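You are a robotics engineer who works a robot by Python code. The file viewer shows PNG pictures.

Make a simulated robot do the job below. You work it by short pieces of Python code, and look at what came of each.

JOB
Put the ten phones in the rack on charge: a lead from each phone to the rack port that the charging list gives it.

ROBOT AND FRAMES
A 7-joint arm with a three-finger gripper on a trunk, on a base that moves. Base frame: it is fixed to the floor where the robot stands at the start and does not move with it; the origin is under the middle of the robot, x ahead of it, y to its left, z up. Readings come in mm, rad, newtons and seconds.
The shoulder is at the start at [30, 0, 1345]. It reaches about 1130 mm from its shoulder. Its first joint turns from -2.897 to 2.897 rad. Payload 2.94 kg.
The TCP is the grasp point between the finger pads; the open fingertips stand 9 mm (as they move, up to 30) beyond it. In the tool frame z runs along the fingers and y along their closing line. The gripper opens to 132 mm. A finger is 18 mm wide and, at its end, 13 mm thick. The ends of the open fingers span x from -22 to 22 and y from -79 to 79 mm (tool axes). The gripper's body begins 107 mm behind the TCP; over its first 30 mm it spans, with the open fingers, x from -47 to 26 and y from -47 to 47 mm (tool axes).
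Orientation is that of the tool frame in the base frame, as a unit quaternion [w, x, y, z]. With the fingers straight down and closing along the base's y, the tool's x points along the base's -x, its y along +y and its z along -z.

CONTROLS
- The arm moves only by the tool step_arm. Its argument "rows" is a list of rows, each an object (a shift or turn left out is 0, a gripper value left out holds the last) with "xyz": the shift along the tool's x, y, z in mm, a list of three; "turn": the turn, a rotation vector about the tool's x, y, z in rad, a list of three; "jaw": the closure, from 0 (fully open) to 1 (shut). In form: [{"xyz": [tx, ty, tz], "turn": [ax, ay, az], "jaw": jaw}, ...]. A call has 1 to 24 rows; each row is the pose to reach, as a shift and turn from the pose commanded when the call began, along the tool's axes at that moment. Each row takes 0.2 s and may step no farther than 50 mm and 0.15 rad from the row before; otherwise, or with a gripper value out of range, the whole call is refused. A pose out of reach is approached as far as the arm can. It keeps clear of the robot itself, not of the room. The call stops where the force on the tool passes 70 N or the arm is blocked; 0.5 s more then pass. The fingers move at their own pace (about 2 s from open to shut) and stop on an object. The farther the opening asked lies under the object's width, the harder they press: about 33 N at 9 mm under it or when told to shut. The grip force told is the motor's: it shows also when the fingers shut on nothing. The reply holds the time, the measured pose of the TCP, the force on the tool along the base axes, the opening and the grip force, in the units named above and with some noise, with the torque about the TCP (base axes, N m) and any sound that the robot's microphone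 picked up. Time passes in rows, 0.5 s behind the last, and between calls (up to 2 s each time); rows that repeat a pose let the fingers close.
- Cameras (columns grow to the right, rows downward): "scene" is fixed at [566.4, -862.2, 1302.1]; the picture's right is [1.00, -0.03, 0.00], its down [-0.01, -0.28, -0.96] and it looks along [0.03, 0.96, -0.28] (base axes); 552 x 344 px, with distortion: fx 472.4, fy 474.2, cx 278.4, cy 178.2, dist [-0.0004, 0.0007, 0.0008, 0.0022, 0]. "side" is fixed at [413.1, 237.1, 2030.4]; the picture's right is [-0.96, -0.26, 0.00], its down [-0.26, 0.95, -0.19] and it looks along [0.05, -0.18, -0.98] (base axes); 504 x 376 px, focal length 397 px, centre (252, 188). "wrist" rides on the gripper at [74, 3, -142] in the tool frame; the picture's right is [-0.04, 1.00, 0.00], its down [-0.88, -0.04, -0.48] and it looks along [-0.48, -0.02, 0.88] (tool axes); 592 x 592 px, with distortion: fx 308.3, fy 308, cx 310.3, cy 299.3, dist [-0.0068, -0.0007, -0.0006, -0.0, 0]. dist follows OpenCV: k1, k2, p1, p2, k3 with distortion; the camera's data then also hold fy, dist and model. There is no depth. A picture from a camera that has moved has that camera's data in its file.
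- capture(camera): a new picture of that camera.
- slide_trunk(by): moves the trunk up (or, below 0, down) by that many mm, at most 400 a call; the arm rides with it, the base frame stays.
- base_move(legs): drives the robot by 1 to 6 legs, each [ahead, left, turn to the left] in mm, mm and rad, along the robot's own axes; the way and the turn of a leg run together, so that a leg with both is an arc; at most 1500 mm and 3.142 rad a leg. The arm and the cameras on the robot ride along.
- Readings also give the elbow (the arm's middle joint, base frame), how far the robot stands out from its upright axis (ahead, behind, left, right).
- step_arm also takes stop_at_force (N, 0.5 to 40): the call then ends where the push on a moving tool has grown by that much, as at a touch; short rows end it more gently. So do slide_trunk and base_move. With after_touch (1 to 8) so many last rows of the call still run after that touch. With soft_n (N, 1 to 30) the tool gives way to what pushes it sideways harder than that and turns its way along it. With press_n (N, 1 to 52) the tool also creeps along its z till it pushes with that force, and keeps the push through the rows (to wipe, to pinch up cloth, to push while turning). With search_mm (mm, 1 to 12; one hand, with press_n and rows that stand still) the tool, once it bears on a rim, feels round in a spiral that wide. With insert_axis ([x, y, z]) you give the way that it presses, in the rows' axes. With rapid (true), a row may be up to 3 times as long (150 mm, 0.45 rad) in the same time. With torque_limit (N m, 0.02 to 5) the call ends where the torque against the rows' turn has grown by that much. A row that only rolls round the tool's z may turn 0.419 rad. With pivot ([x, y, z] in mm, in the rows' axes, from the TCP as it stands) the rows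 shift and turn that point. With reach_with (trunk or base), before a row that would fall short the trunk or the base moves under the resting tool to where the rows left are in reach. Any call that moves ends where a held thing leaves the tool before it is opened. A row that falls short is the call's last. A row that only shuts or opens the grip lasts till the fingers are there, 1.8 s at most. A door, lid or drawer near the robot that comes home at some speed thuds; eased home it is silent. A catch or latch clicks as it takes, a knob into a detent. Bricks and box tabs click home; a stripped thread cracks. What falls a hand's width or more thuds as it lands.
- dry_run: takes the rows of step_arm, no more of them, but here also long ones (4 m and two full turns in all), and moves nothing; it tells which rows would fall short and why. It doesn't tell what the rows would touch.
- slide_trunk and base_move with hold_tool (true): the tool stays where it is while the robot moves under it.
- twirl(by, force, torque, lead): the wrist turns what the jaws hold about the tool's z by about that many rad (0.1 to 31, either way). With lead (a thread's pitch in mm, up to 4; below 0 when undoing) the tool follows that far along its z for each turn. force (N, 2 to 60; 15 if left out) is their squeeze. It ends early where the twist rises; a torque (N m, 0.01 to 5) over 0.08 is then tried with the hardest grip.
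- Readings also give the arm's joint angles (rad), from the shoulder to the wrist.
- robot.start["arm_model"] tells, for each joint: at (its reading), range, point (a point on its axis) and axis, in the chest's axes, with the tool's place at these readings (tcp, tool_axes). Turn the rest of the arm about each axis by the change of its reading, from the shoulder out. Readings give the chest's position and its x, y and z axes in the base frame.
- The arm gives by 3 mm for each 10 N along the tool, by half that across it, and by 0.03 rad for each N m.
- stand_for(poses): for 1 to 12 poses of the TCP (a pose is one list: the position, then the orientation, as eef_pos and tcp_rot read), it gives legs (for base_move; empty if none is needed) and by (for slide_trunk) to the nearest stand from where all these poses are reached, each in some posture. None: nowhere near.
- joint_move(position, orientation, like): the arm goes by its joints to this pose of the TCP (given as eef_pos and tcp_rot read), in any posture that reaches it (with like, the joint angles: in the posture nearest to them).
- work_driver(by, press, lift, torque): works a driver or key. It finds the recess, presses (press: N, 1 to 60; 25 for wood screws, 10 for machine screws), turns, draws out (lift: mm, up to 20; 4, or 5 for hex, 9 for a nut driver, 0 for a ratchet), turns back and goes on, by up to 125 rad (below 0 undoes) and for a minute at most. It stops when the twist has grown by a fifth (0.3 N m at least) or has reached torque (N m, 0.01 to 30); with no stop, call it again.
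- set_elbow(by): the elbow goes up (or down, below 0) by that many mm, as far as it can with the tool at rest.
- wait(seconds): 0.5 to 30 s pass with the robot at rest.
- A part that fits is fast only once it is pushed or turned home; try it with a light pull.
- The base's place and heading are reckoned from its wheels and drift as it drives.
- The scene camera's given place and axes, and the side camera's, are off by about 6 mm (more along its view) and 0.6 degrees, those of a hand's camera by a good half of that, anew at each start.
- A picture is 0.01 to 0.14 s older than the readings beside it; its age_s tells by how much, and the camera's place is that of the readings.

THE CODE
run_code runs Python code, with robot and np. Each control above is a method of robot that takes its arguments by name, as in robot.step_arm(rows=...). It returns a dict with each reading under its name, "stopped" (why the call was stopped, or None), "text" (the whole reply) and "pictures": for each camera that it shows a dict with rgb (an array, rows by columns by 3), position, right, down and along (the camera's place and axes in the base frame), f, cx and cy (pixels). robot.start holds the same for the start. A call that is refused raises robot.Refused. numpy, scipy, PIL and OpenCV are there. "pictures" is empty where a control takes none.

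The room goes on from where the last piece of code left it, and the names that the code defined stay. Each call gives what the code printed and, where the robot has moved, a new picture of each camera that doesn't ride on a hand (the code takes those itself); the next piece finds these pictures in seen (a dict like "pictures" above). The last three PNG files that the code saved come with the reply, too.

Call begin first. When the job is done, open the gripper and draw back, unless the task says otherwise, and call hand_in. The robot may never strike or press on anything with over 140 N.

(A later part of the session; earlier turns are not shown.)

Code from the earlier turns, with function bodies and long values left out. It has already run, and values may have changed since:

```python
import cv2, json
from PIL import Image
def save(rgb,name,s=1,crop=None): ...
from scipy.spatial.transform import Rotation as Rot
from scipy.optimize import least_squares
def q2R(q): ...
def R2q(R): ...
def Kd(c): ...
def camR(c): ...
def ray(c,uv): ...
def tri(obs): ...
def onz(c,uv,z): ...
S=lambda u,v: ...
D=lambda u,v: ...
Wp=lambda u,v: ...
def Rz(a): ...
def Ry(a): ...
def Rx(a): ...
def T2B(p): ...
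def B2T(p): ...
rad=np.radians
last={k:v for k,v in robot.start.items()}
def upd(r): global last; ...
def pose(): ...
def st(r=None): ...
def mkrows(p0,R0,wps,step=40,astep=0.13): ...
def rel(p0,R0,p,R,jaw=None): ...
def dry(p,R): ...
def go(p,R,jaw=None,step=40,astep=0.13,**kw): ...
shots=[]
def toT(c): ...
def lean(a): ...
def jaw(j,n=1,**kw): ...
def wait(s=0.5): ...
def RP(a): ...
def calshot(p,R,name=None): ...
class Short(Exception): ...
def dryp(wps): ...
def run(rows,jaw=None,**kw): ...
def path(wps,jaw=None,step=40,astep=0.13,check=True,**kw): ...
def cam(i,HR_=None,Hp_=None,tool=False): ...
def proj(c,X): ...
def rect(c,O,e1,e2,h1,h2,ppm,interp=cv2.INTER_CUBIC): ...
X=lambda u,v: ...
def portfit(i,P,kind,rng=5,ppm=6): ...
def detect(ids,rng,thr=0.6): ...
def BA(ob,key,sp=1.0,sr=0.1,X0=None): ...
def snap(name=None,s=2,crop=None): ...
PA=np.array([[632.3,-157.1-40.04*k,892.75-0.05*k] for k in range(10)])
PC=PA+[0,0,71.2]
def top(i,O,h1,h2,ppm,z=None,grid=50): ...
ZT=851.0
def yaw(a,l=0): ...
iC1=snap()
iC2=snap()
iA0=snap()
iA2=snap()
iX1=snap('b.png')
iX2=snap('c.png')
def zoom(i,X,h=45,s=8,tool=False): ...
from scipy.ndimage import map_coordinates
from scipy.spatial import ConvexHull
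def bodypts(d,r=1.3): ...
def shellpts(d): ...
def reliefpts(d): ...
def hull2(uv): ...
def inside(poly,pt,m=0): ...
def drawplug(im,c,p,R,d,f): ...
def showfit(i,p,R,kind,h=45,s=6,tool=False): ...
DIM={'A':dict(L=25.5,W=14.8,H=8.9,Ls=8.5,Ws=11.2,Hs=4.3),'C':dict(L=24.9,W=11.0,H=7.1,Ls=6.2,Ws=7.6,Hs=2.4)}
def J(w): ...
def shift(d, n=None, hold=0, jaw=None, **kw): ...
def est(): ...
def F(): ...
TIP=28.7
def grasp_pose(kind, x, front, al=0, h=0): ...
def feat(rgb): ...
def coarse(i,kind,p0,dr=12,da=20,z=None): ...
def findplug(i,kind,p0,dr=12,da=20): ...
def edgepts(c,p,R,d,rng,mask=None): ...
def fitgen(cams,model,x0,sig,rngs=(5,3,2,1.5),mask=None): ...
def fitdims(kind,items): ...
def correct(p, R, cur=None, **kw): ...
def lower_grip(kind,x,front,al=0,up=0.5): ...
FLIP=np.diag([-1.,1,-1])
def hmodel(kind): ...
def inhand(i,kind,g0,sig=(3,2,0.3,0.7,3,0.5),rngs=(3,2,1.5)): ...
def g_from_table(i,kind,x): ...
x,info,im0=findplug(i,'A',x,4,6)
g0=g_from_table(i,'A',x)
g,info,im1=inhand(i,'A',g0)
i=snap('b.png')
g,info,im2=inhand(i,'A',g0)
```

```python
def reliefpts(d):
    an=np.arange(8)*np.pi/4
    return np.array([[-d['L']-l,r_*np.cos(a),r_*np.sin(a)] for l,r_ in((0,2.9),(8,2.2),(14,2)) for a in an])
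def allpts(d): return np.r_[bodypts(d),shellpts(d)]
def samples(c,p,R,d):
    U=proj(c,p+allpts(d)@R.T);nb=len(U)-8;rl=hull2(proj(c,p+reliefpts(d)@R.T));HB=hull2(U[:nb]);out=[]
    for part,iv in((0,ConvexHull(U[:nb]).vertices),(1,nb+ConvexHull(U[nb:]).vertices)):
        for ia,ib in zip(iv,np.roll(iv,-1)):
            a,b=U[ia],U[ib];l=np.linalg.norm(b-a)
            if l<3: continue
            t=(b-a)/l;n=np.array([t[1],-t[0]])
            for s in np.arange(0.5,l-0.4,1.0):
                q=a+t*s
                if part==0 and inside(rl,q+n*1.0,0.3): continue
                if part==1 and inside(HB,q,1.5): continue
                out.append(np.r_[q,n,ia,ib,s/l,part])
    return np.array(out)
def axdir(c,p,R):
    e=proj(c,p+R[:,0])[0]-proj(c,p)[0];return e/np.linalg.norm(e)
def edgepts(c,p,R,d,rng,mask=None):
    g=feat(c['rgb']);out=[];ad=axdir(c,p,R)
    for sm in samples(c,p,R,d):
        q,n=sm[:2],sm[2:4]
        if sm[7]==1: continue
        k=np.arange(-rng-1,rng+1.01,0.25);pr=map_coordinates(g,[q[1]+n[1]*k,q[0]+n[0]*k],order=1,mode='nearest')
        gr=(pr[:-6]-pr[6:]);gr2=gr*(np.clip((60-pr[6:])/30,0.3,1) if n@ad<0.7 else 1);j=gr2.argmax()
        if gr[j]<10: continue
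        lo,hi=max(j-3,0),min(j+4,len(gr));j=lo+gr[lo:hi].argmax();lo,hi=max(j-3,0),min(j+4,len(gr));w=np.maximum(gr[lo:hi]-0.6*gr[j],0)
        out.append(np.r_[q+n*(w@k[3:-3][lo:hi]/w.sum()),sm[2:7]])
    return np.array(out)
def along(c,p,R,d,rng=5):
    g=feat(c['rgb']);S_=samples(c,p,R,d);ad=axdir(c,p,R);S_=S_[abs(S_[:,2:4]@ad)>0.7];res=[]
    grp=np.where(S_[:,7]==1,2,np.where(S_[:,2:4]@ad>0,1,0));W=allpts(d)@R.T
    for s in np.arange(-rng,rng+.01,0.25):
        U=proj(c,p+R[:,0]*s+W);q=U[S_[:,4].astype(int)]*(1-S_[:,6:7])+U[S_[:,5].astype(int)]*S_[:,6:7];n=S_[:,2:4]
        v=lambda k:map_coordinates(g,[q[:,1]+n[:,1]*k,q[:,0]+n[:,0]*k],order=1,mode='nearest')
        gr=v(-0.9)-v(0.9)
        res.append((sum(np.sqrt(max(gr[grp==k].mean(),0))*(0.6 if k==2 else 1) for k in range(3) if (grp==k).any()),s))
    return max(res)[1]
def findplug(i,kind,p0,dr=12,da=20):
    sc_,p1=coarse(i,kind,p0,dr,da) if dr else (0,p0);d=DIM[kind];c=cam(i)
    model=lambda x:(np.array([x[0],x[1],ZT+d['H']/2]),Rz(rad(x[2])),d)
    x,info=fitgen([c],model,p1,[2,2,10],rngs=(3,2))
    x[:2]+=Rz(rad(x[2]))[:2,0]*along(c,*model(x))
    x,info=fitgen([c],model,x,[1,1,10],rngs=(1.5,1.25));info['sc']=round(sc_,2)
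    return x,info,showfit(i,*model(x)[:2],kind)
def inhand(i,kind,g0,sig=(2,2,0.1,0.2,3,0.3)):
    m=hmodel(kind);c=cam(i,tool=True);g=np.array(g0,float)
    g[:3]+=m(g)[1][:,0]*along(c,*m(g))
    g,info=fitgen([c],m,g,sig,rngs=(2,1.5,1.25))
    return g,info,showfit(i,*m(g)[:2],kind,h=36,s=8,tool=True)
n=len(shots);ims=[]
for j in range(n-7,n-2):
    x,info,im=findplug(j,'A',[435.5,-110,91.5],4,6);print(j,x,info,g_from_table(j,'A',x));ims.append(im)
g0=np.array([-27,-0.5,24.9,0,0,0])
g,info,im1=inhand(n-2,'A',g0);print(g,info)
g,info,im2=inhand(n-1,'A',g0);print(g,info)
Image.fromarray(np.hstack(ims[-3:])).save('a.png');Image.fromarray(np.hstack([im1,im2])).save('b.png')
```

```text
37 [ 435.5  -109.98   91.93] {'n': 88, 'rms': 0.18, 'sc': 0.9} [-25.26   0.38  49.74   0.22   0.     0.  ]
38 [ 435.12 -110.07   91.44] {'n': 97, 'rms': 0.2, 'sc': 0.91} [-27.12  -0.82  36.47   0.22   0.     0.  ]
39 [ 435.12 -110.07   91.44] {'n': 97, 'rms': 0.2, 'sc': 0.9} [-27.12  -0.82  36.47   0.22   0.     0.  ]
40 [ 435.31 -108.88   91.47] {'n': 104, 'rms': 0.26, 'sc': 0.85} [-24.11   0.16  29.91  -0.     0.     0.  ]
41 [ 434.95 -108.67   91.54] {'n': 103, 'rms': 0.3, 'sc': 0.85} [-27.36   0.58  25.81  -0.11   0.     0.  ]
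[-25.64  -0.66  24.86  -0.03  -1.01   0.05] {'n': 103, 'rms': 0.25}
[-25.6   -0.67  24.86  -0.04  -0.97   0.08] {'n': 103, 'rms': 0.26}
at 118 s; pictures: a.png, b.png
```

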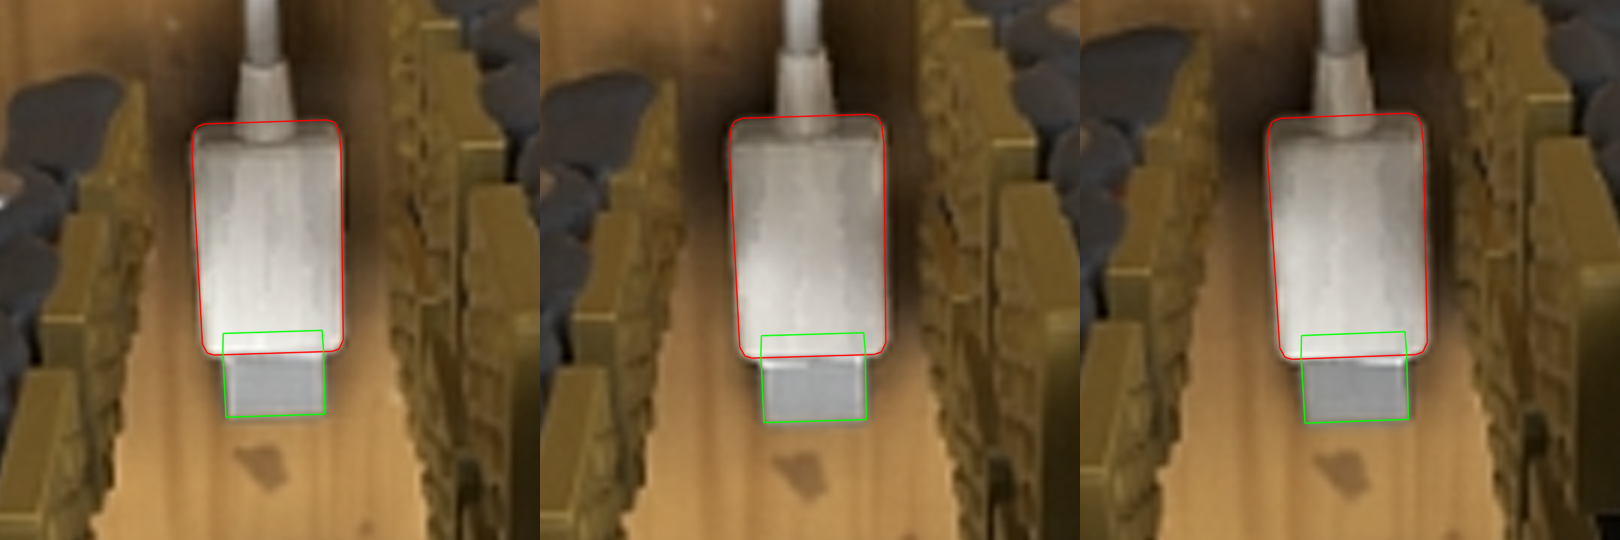

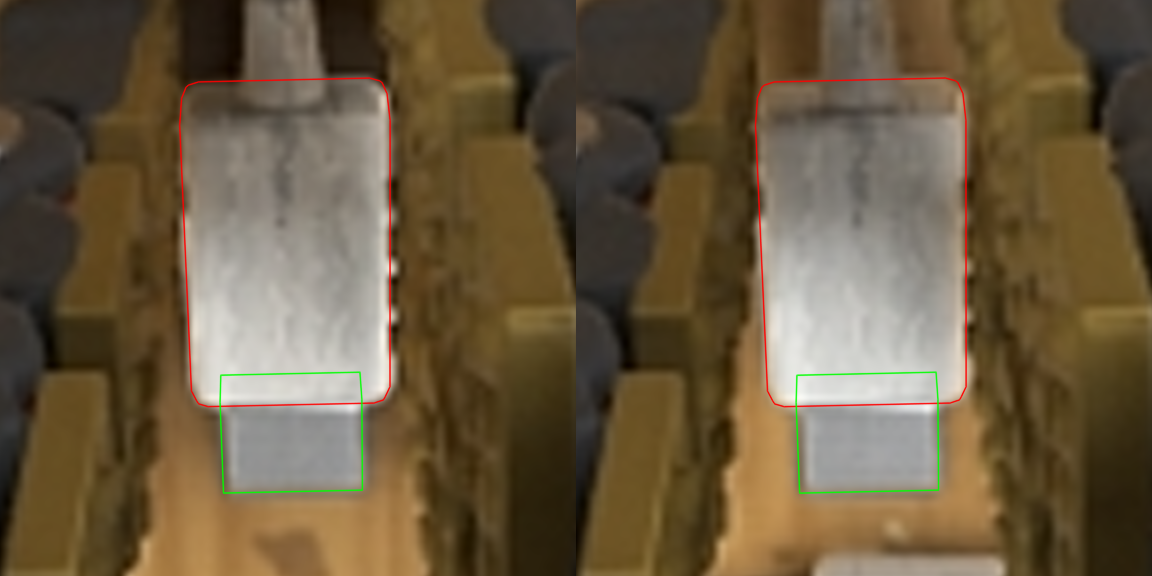

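```python
gA=g.copy();gA[2]=25.2;gA[1]=-0.4;gA[4]=-0.5
go([440,-40,1000],yaw(90),step=15);st()
def ext(name='a.png'):
    a=robot.capture(camera='scene')['pictures']['scene']['rgb'];b=robot.capture(camera='side')['pictures']['side']['rgb']
    A=cv2.resize(a[140:344,130:450],None,fx=3.5,fy=3.5,interpolation=cv2.INTER_CUBIC)
    B=cv2.resize(b[45:370,110:310],None,fx=714/325,fy=714/325,interpolation=cv2.INTER_CUBIC)
    Image.fromarray(np.hstack([A[:714],B[:714]])).save(name)
ext('a.png')
go([510,-230,1000],yaw(45),step=15);st();ext('b.png');i=snap('c.png',1.5)
```

```text
t 120.6 p [ 442.11  -38.97 1000.6 ] z [-0. -0. -1.] x [-0. -1.  0.] F [-0.55 -0.32  0.9 ] w 15.9 gf 32.8 stop None q [-0.3   0.37  0.01  2.34 -0.    0.42 -1.64]
t 124.0 p [ 508.24 -230.09  999.7 ] z [ 0. -0. -1.] x [-0.7  -0.71  0.  ] F [-0.45 -0.04  0.5 ] w 15.9 gf 33.1 stop None q [ 0.06  0.54 -0.02  2.04 -0.    0.58 -1.22]
at 125 s; pictures: scene, side, a.png, b.png, c.png
```

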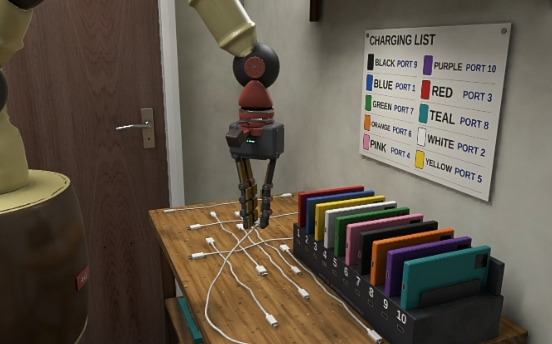

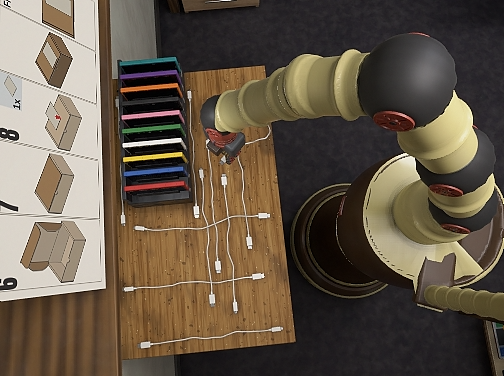

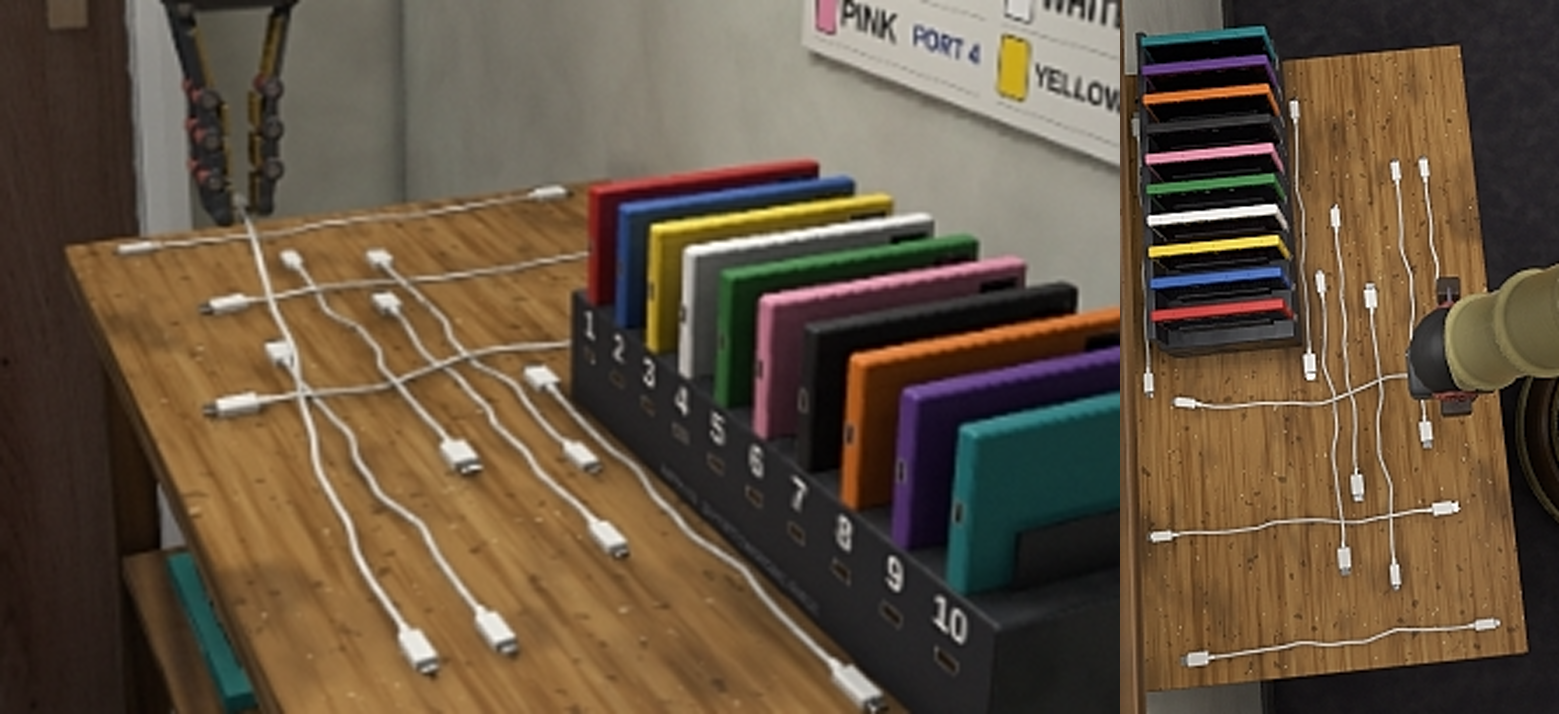

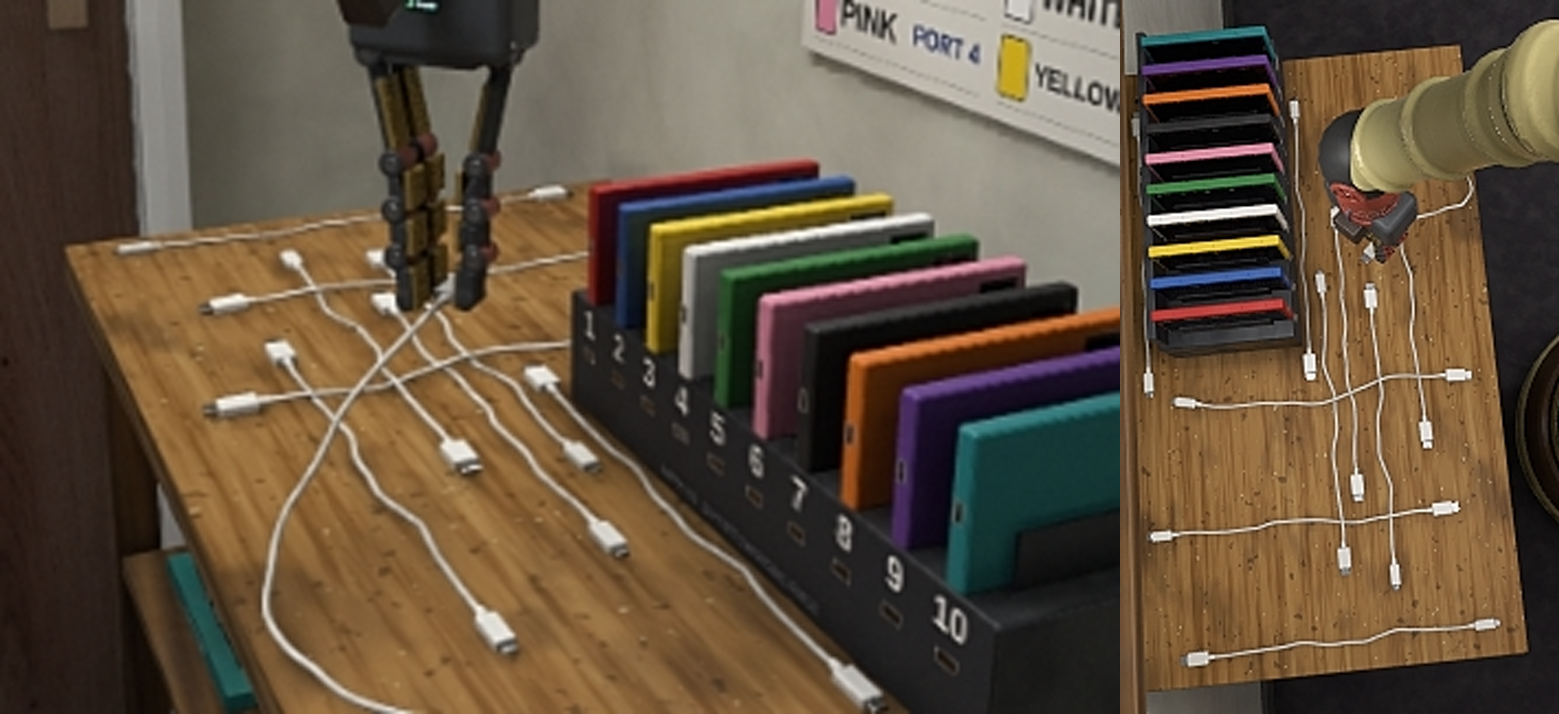

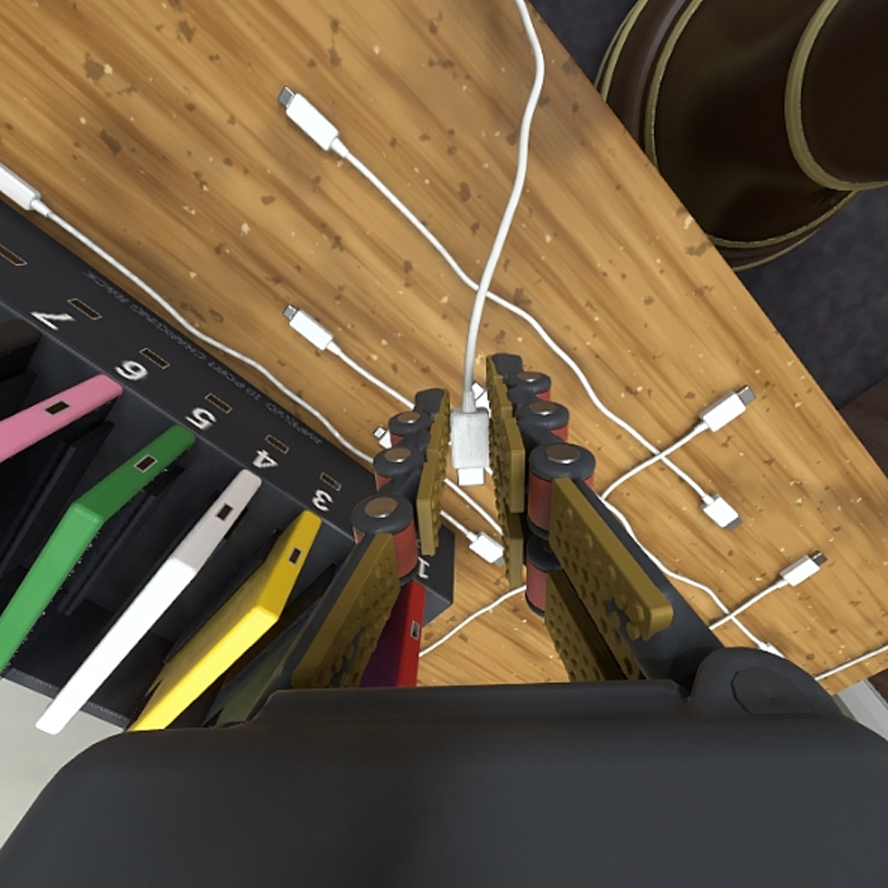

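```python
go([570,-250,990],yaw(0),step=15,astep=0.1);st();ext('a.png');i=snap('c.png',1.5)
```

```text
t 126.8 p [ 571.36 -250.7   990.7 ] z [-0. -0. -1.] x [-1.  0.  0.] F [ 0.4   1.03 -0.4 ] w 15.9 gf 32.9 stop None q [ 0.05  0.65 -0.02  1.86 -0.01  0.65 -0.41]
at 127 s; pictures: scene, side, a.png, c.png
```

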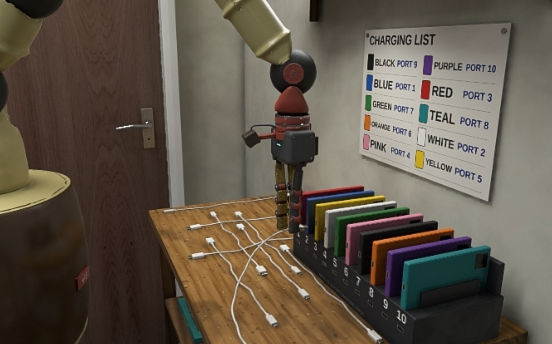

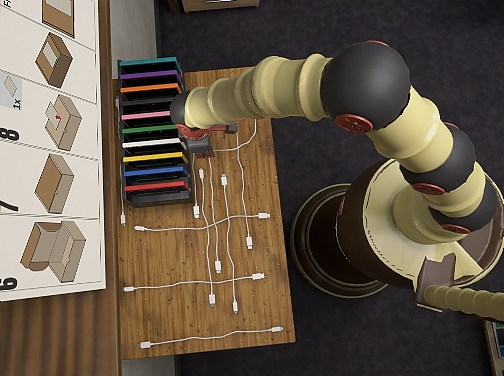

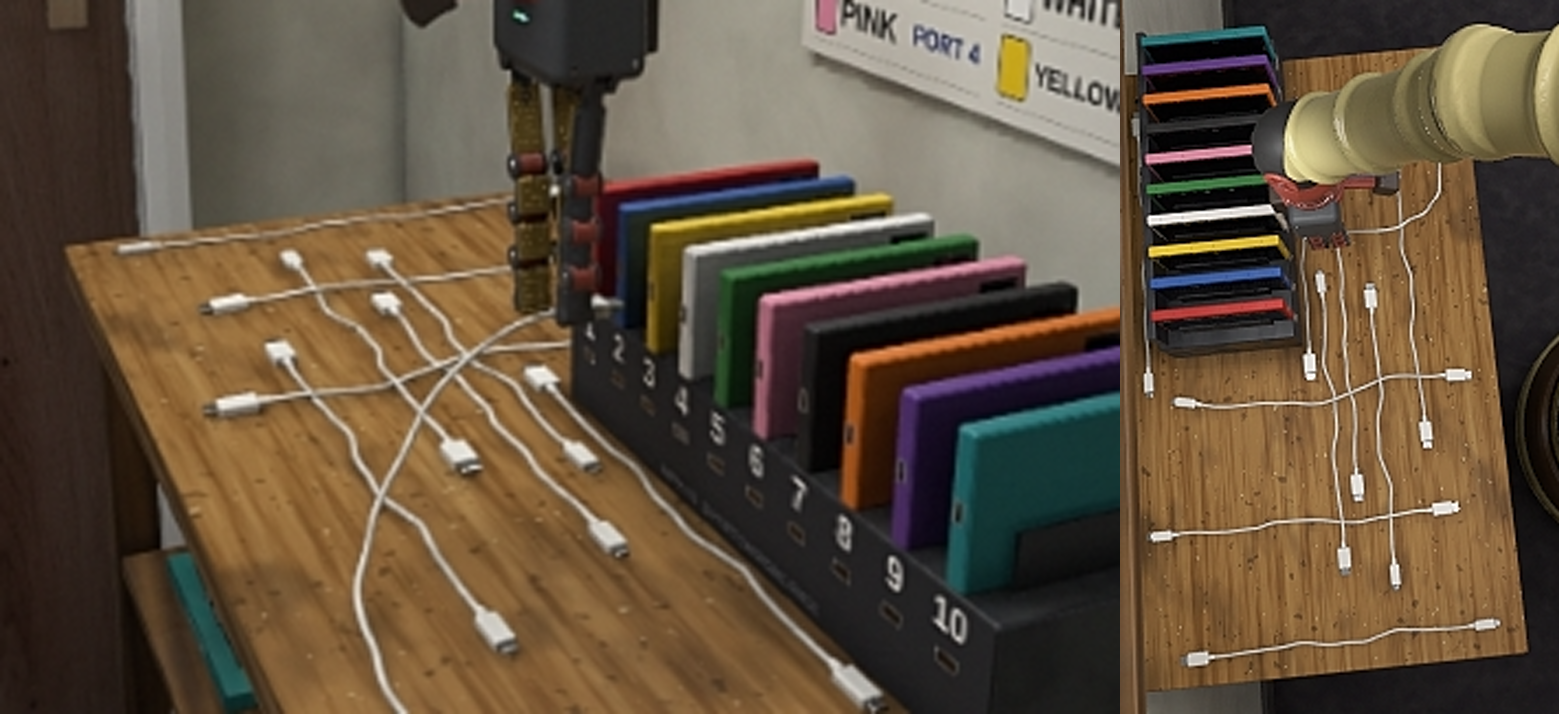

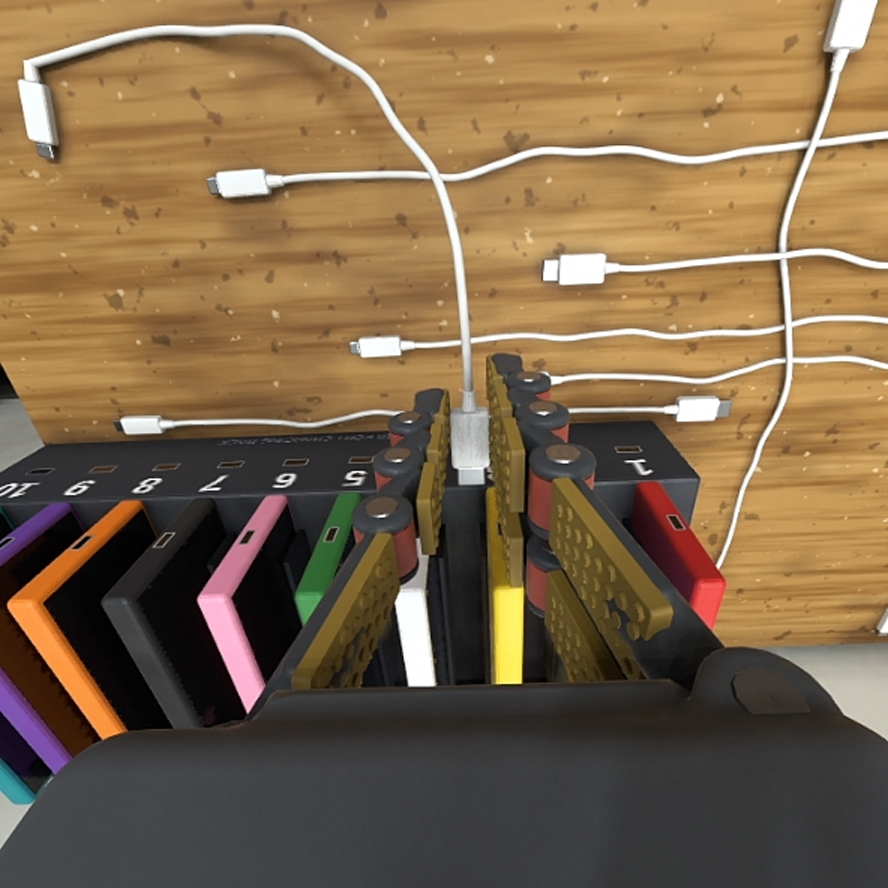

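```python
go([545,-290,1150],yaw(0),step=15);go([520,-280,1230],yaw(-40),step=12,astep=0.08);wait(1.5);st();i=snap('c.png',1.5)
```

```text
t 134.2 p [ 518.11 -278.7  1230.7 ] z [ 0.  0. -1.] x [-0.77  0.64  0.  ] F [-0.24  0.2  -0.7 ] w 15.9 gf 32.6 stop None q [ 0.13  0.35 -0.14  1.82  0.    1.11  0.19]
at 134 s; pictures: scene, side, c.png
```

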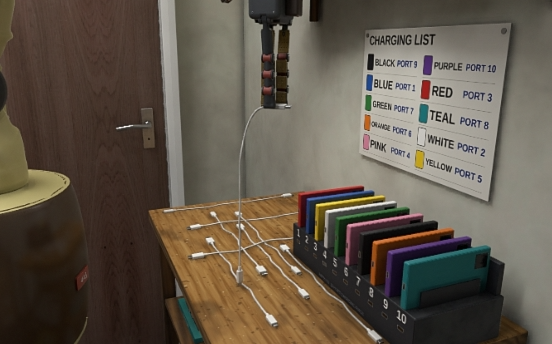

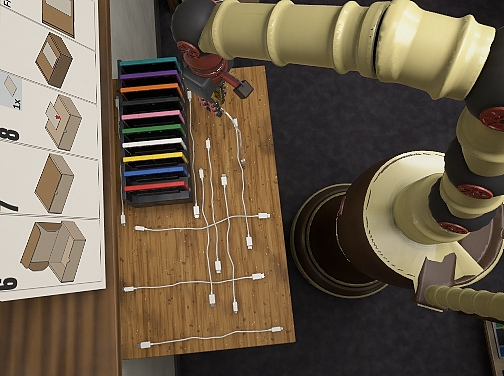

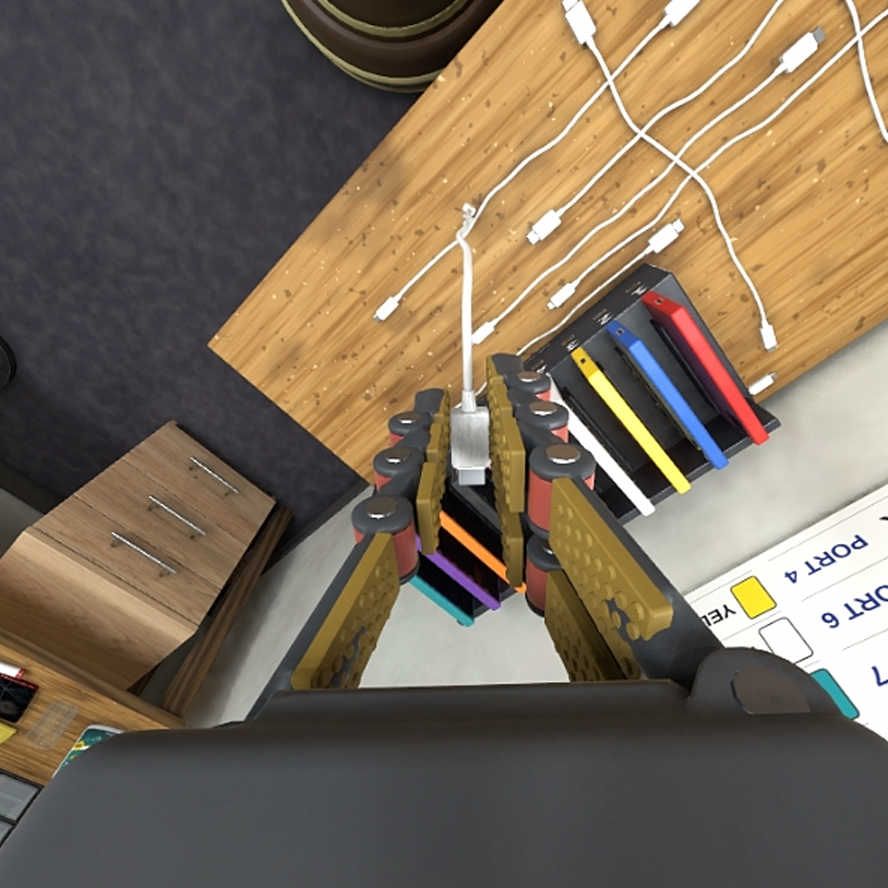

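```python
def plug_pose(P,Rp,g,kind):
    p,R,_=hmodel(kind)(g);Rt=Rp@R.T
    return np.array(P,float)-Rt@p,Rt
def preA(k,gap,g): return plug_pose(PA[k-1]-[DIM['A']['Ls']+gap,0,0],np.eye(3),g,'A')
go([470,-270,1235],yaw(-50),step=10);wait(1)
path([([480,-320,1190],yaw(-55)),([495,-390,1130],yaw(-55)),([520,-450,1055],yaw(-45)),([550,-495,980],yaw(-25)),preA(10,25,gA)],step=12,astep=0.08)
wait(.5);st();i=snap('c.png',1.5);ext('a.png')
g,info,im=inhand(i,'A',gA);print(g,info)
```

```text
t 147.3 p [ 572.24 -517.29  917.9 ] z [ 0. -0. -1.] x [-1.   -0.01 -0.  ] F [-0.22 -0.02  1.  ] w 15.9 gf 32.6 stop None q [ 0.38  1.    0.    1.29  0.    0.84 -0.77]
[-26.23  -0.87  25.17  -0.15  -1.49   0.2 ] {'n': 103, 'rms': 0.3}
at 147 s; pictures: scene, side, c.png, a.png
```

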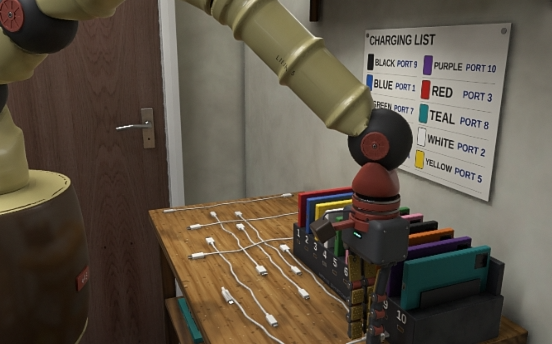

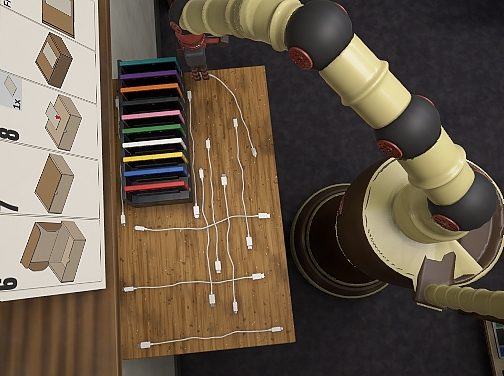

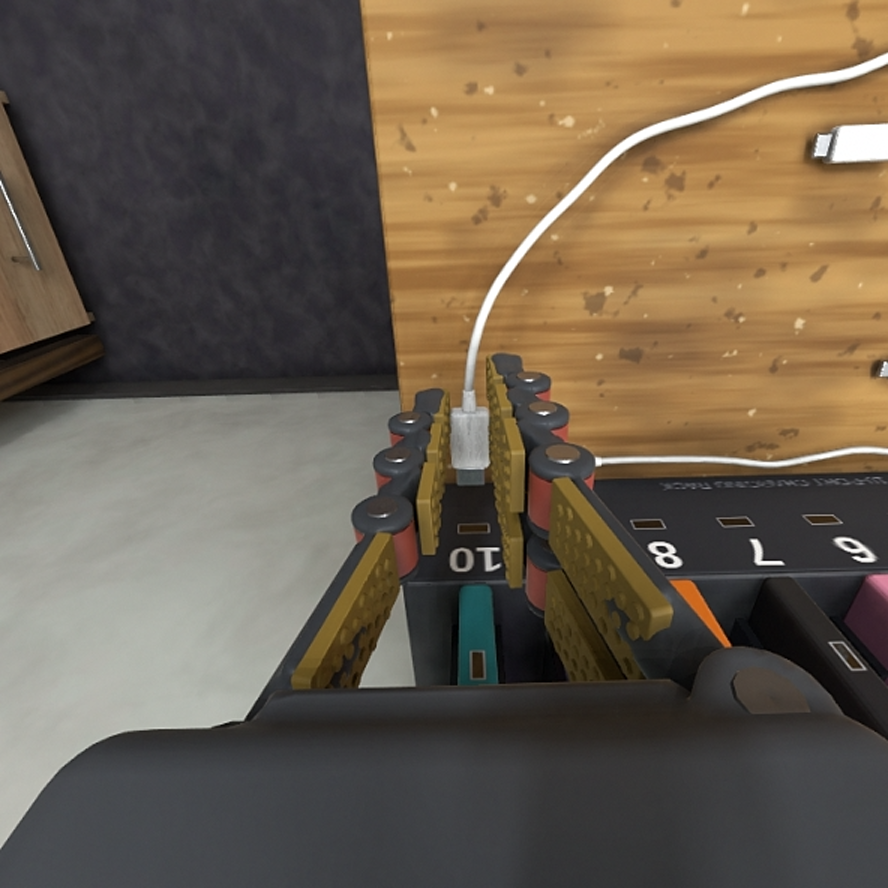

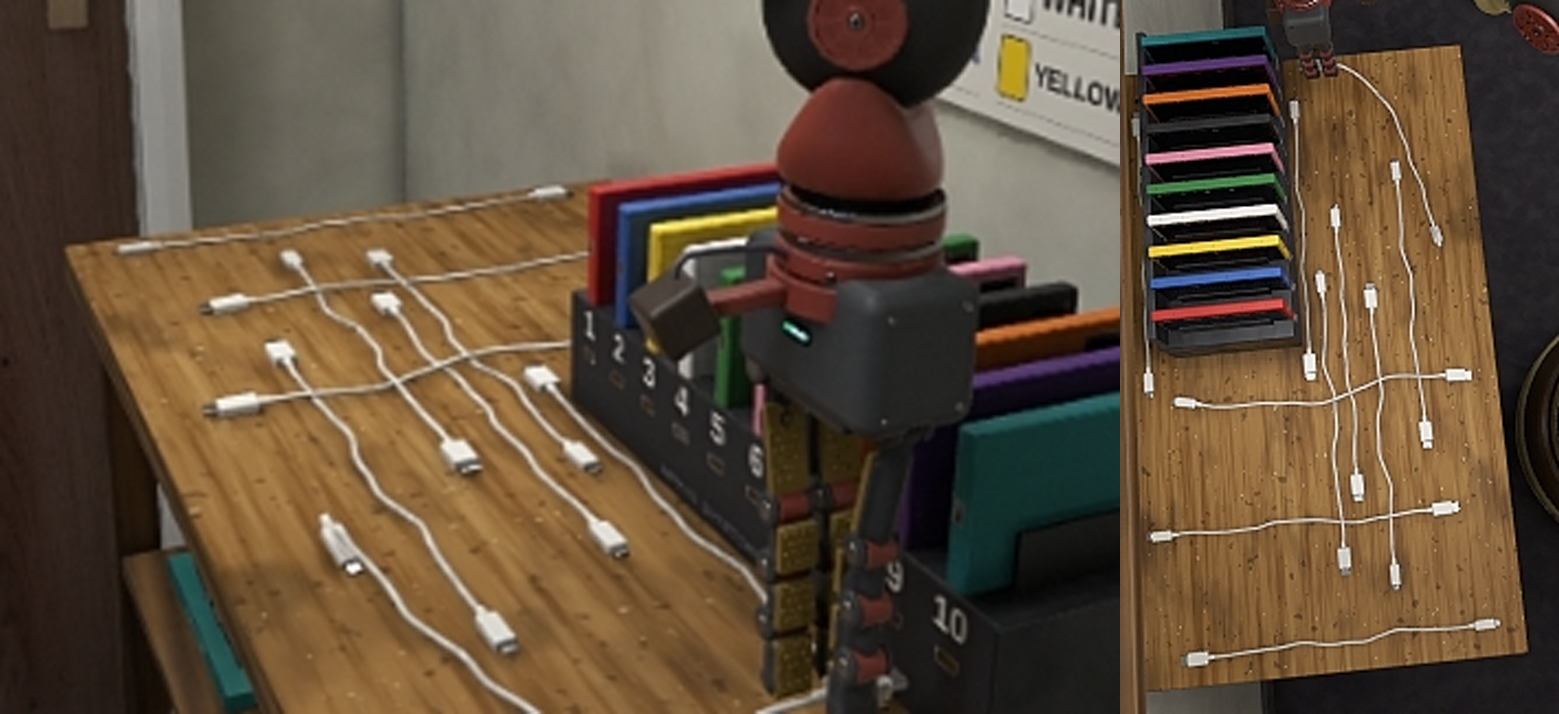

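```python
usedA=set();usedC=set()
def locate(i,verbose=False,rng=2.5):
    c=shots[i]
    if 'raw' not in c: c['raw']=(c['tp'].copy(),c['tR2'].copy())
    tp,tR=c['raw'];c['tp'],c['tR2']=tp,tR
    O=[]
    for kind,PP,us in(('A',PA,usedA),('C',PC,usedC)):
        for k in range(10):
            if k+1 in us or (kind=='C' and k in(2,3,5)): continue
            if np.linalg.norm(PP[k]-cam(i)['position'])>330: continue
            f=portfit(i,PP[k],kind,rng)
            if f and f[2]>0.66: O.append((PP[k],f[1],kind+str(k+1),f[2]))
    if not O: return tp,tR,[]
    X_=np.array([o[0] for o in O]);uv=np.array([o[1] for o in O])
    def f(x):
        c['tp']=tp+x[:3];c['tR2']=Rot.from_rotvec(rad(x[3:])).as_matrix()@tR
        e=(proj(cam(i),X_)-uv).ravel()/0.2
        return np.r_[e/(1+e*e/4)**0.3,x[:3]/0.5,x[3:]/0.06]
    s=least_squares(f,np.zeros(6));f(s.x)
    if verbose: print('locate',s.x,[(o[2],round(o[3],2)) for o in O],np.round(proj(cam(i),X_)-uv,1).tolist())
    return c['tp'],c['tR2'],[o[2] for o in O]
def tipstate(i,g,kind,k):
    c=shots[i];p,R,d=hmodel(kind)(g);P=(PA if kind=='A' else PC)[k-1]
    tip=c['tp']+c['tR2']@(p+R[:,0]*d['Ls']);Rw=c['tR2']@R
    Rp=np.eye(3) if kind=='A' else Rx(-rad(90))
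    return tip-P,np.degrees(Rot.from_matrix(Rw@Rp.T).as_rotvec())
def overlay(i,g,kind,k,h=36,s=8):
    p,R,d=hmodel(kind)(g);ct=cam(i,tool=True);X=p+R[:,0]*2;im=zoom(i,X,h,s,True);u=proj(ct,X)[0];f=lambda q:(q-u+h)*s
    drawplug(im,ct,p,R,d,f);P=(PA if kind=='A' else PC)[k-1];w,hh=(13,5.6) if kind=='A' else (3.8,9)
    Q=P+np.array([[0,a*w/2,b*hh/2] for a,b in((-1,-1),(-1,1),(1,1),(1,-1))])
    cv2.polylines(im,[np.round(f(proj(cam(i),Q))*16).astype(np.int32)],True,(0,255,255),1,cv2.LINE_AA,4);return im
ims=[]
p,R,O=locate(i,True);print(tipstate(i,gA,'A',10));ims.append(overlay(i,gA,'A',10))
for gap in(8,4):
    correct(*preA(10,gap,gA),cur=(p,R),stop_at_force=4);i=snap();p,R,O=locate(i,True);print(tipstate(i,gA,'A',10),F());ims.append(overlay(i,gA,'A',10))
Image.fromarray(np.hstack(ims)).save('a.png')
```

```text
locate [-0.4  -0.38 -0.4  -0.01  0.01  0.  ] [('A7', 0.78), ('A8', 0.71)] [[0.0, 0.0], [-0.1, -0.1]]
(array([-25.71,  -0.24,  -0.2 ]), array([ 0.07, -0.19,  0.17]))
locate [-0.16 -0.52  0.47 -0.05  0.01  0.01] [('A7', 0.74), ('A8', 0.68), ('C8', 0.78)] [[-0.2, -0.2], [-0.2, -0.1], [0.3, 0.9]]
(array([-8.67,  0.63,  1.52]), array([ 0.07, -0.16,  0.15])) [ 0.23  0.88 -0.9 ]
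locate [-0.37 -0.46  0.35 -0.05  0.02  0.01] [('A7', 0.7), ('A8', 0.74), ('C8', 0.74)] [[-0.3, -0.1], [-0.1, -0.2], [0.2, 0.2]]
(array([-3.62, -0.56,  0.37]), array([0.38, 0.49, 0.21])) [0.18 0.47 0.6 ]
at 149 s; pictures: scene, side, a.png
```

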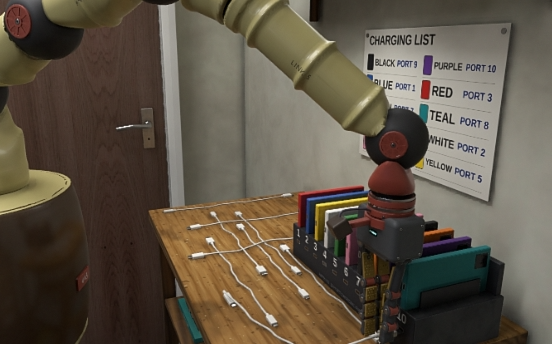

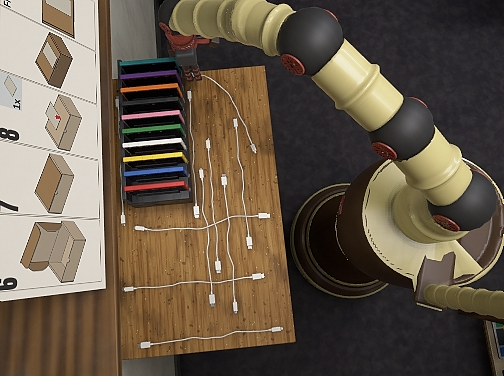

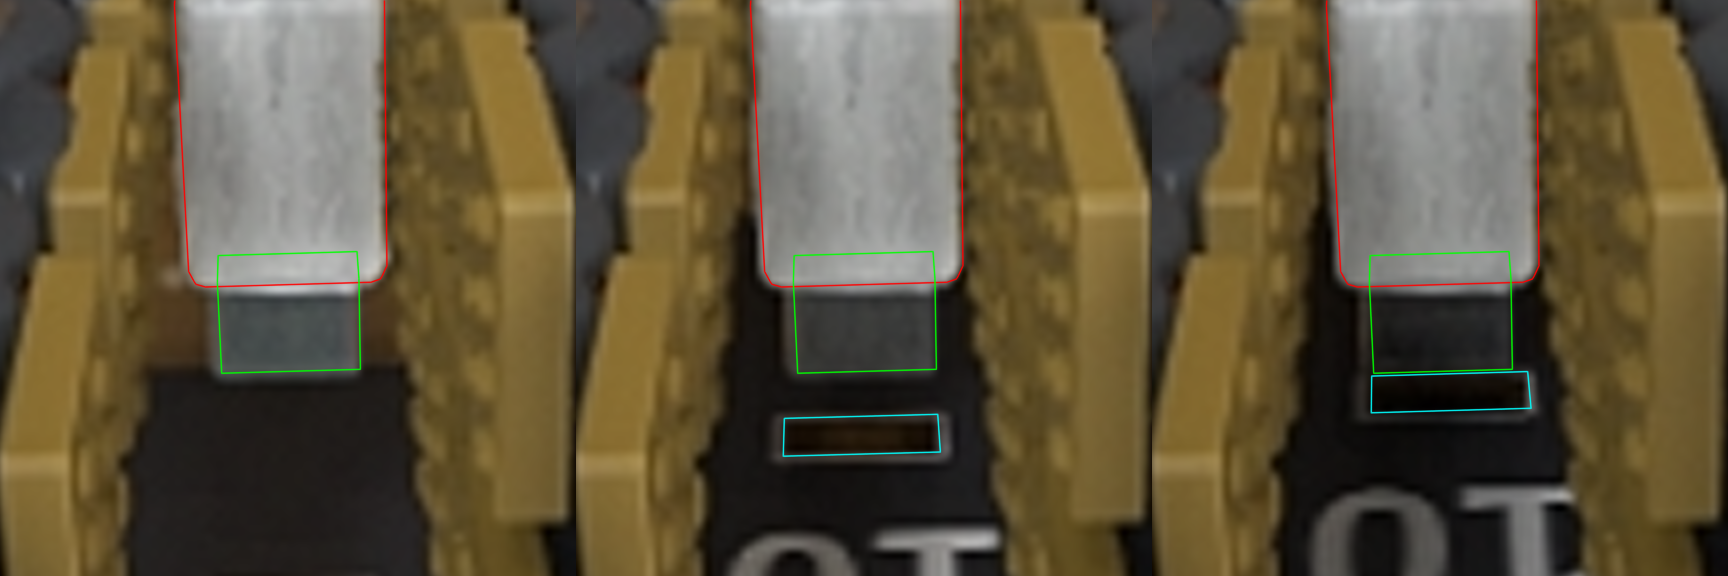

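```python
DIM['A'].update(Ws=12,Hs=4.5,W=15.8,Ls=8.5);gA[1]=-0.7;gA[0]=-25.9
shift([0.5,0.8,-0.3],1,hold=1);i=snap();locate(i,True);print(tipstate(i,gA,'A',10));ims=[overlay(i,gA,'A',10)]
r=shift([12,0,0],24,stop_at_force=5);print(r['text']);i=snap();locate(i,True);print(tipstate(i,gA,'A',10),F());ims.append(overlay(i,gA,'A',10))
Image.fromarray(np.hstack(ims)).save('a.png')
```

```text
locate [-0.13 -0.23  0.75 -0.04  0.02  0.01] [('A7', 0.68), ('A8', 0.71), ('C8', 0.75)] [[-0.3, -0.1], [-0.1, -0.1], [0.2, 0.3]]
(array([-2.73,  0.24, -0.86]), array([0.36, 0.5 , 0.16]))
time: 152.3
eef_pos: [742.7, -267.6, 916.8]
tcp_rot: [-0.006, -0.189, 0.982, 0.002]
contact_force: [-3.1, -1.4, 0.5]
wrist_torque: [-0.02, 0.03, 0.02]
gripper_width: 15.9
gripper_force: 32.6
joint angles: [0.358, 1.059, -0.019, 1.206, -0.002, 0.901, -0.737]
elbow: [413.9, -142.2, 1416.7]
joints allow a turn about the tool's z of: [3.665, -2.269]
trunk travel left (down, up): [-292.0, 248.0]
robot x, y, heading: [0.8, -0.6, 0.003]
stands out: [808.0, 270.0, 271.0, 324.0]
chest position: [8.0, -1.5, 1227.2]
chest axes: [[1.0, 0.0001, -0.0061], [-0.0001, 1.0, 0.0015], [0.0061, -0.0015, 1.0]]
stopped in row 10: the force on the tool changed by as much as was asked; the commanded pose now lies on the row's line, as far along as the tool got
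locate [ 0.07 -0.62  0.65 -0.04  0.02  0.  ] [('A7', 0.68), ('A8', 0.68), ('C8', 0.71)] [[-0.7, -0.2], [-0.1, -0.1], [0.2, 0.4]]
(array([-1.24, -0.02, -0.6 ]), array([0.38, 0.58, 0.21])) [-3.4  -0.19  0.5 ]
at 152 s; pictures: scene, side, a.png
```

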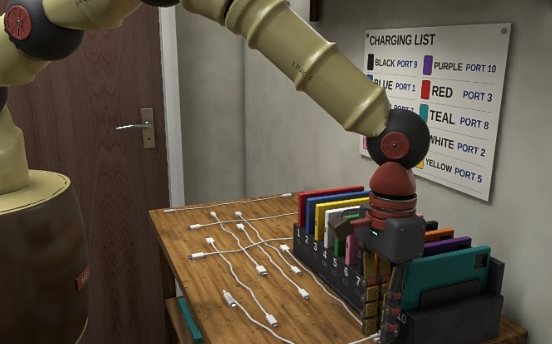

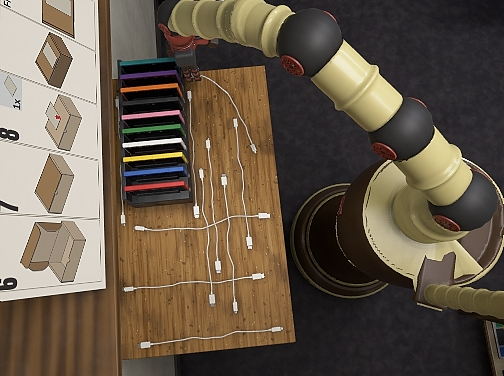

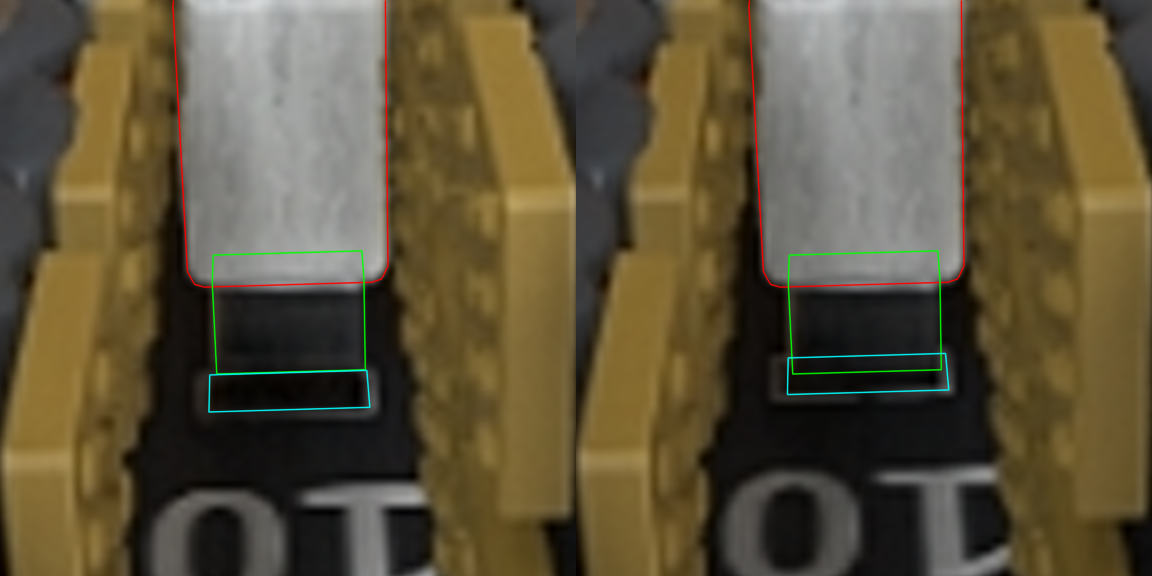

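```python
shift([-2,0,0],1);shift([0,0,1.2],1,hold=1);i=snap();locate(i,True);print(tipstate(i,gA,'A',10));ims=[overlay(i,gA,'A',10)]
r=shift([12,0,0],24,stop_at_force=5);print(r['stopped'],r['text'][-200:]);i=snap();locate(i,True);print(tipstate(i,gA,'A',10),F());ims.append(overlay(i,gA,'A',10))
Image.fromarray(np.hstack(ims)).save('a.png')
```

```text
locate [-0.54  0.45 -0.39  0.06 -0.02  0.02] [('A6', 0.72), ('A7', 0.75), ('A8', 0.73), ('C8', 0.76)] [[0.3, 0.1], [0.1, 0.0], [-0.0, 0.1], [-0.1, -0.4]]
(array([-1.58,  1.24, -0.31]), array([0.45, 0.4 , 0.17]))
stopped in row 13: the force on the tool changed by as much as was asked; the commanded pose now lies on the row's line, as far along as the tool got ], [-0.0001, 1.0, 0.0015], [0.0063, -0.0015, 1.0]]
stopped in row 13: the force on the tool changed by as much as was asked; the commanded pose now lies on the row's line, as far along as the tool got
locate [ 0.13 -0.49  0.8  -0.05  0.01  0.  ] [('A7', 0.67), ('A8', 0.7), ('C8', 0.72)] [[-0.6, -0.2], [-0.2, -0.1], [0.3, 0.3]]
(array([1.23, 0.02, 1.5 ]), array([0.39, 0.55, 0.15])) [-1.49 -0.82  0.4 ]
at 156 s; pictures: scene, side, a.png
```

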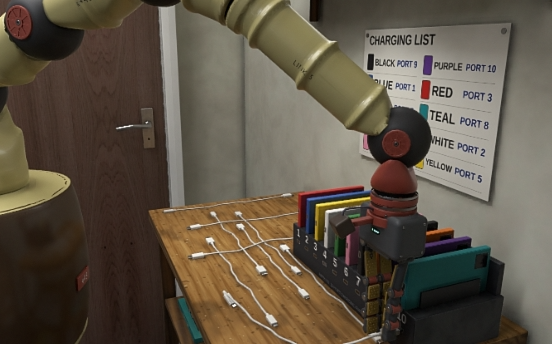

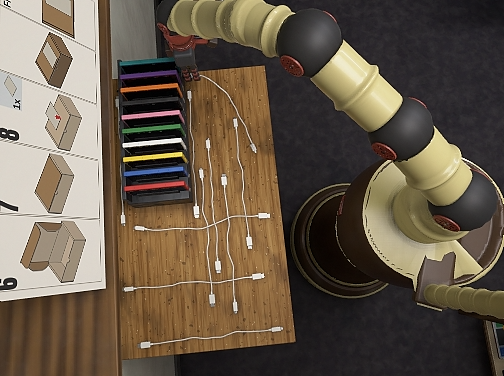

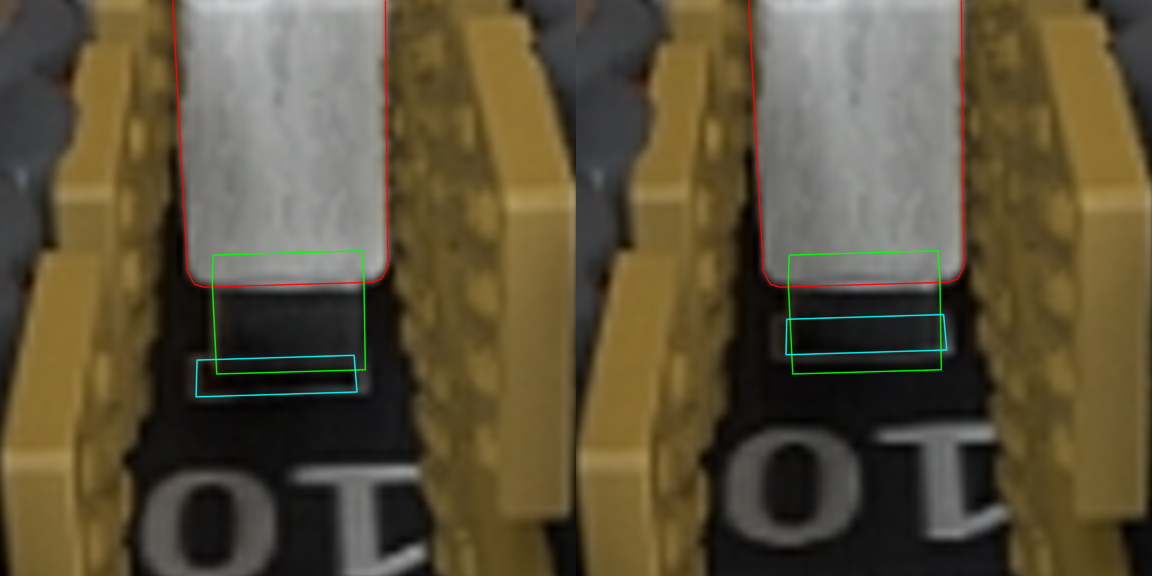

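```python
r=shift([10,0,0],20,stop_at_force=15);print(r['text']);i=snap();locate(i,True);print(tipstate(i,gA,'A',10),F());ims=[overlay(i,gA,'A',10)]
Image.fromarray(np.hstack(ims)).save('a.png')
```

```text
time: 160.5
eef_pos: [750.8, -263.4, 918.9]
tcp_rot: [-0.007, -0.186, 0.982, 0.001]
contact_force: [-8.6, -1.8, 2.8]
wrist_torque: [-0.03, 0.17, 0.02]
gripper_width: 15.9
gripper_force: 33.1
joint angles: [0.349, 1.079, -0.028, 1.171, -0.005, 0.929, -0.721]
elbow: [417.1, -144.9, 1410.3]
joints allow a turn about the tool's z of: [3.665, -2.269]
trunk travel left (down, up): [-292.0, 248.0]
robot x, y, heading: [0.8, -0.6, 0.003]
stands out: [817.0, 270.0, 270.0, 320.0]
chest position: [6.0, -2.1, 1227.5]
chest axes: [[1.0, 0.0001, -0.0052], [-0.0001, 1.0, 0.0017], [0.0052, -0.0017, 1.0]]
heard: snap
locate [-0.4  -0.43 -0.92  0.01 -0.01  0.  ] [('A7', 0.74), ('A8', 0.73), ('C8', 0.8)] [[0.1, 0.1], [-0.1, 0.0], [-0.1, -0.1]]
(array([7.8 , 0.41, 0.03]), array([ 0.39,  0.72, -0.12])) [-8.67  1.42  2.8 ]
at 161 s; pictures: scene, side, a.png
```

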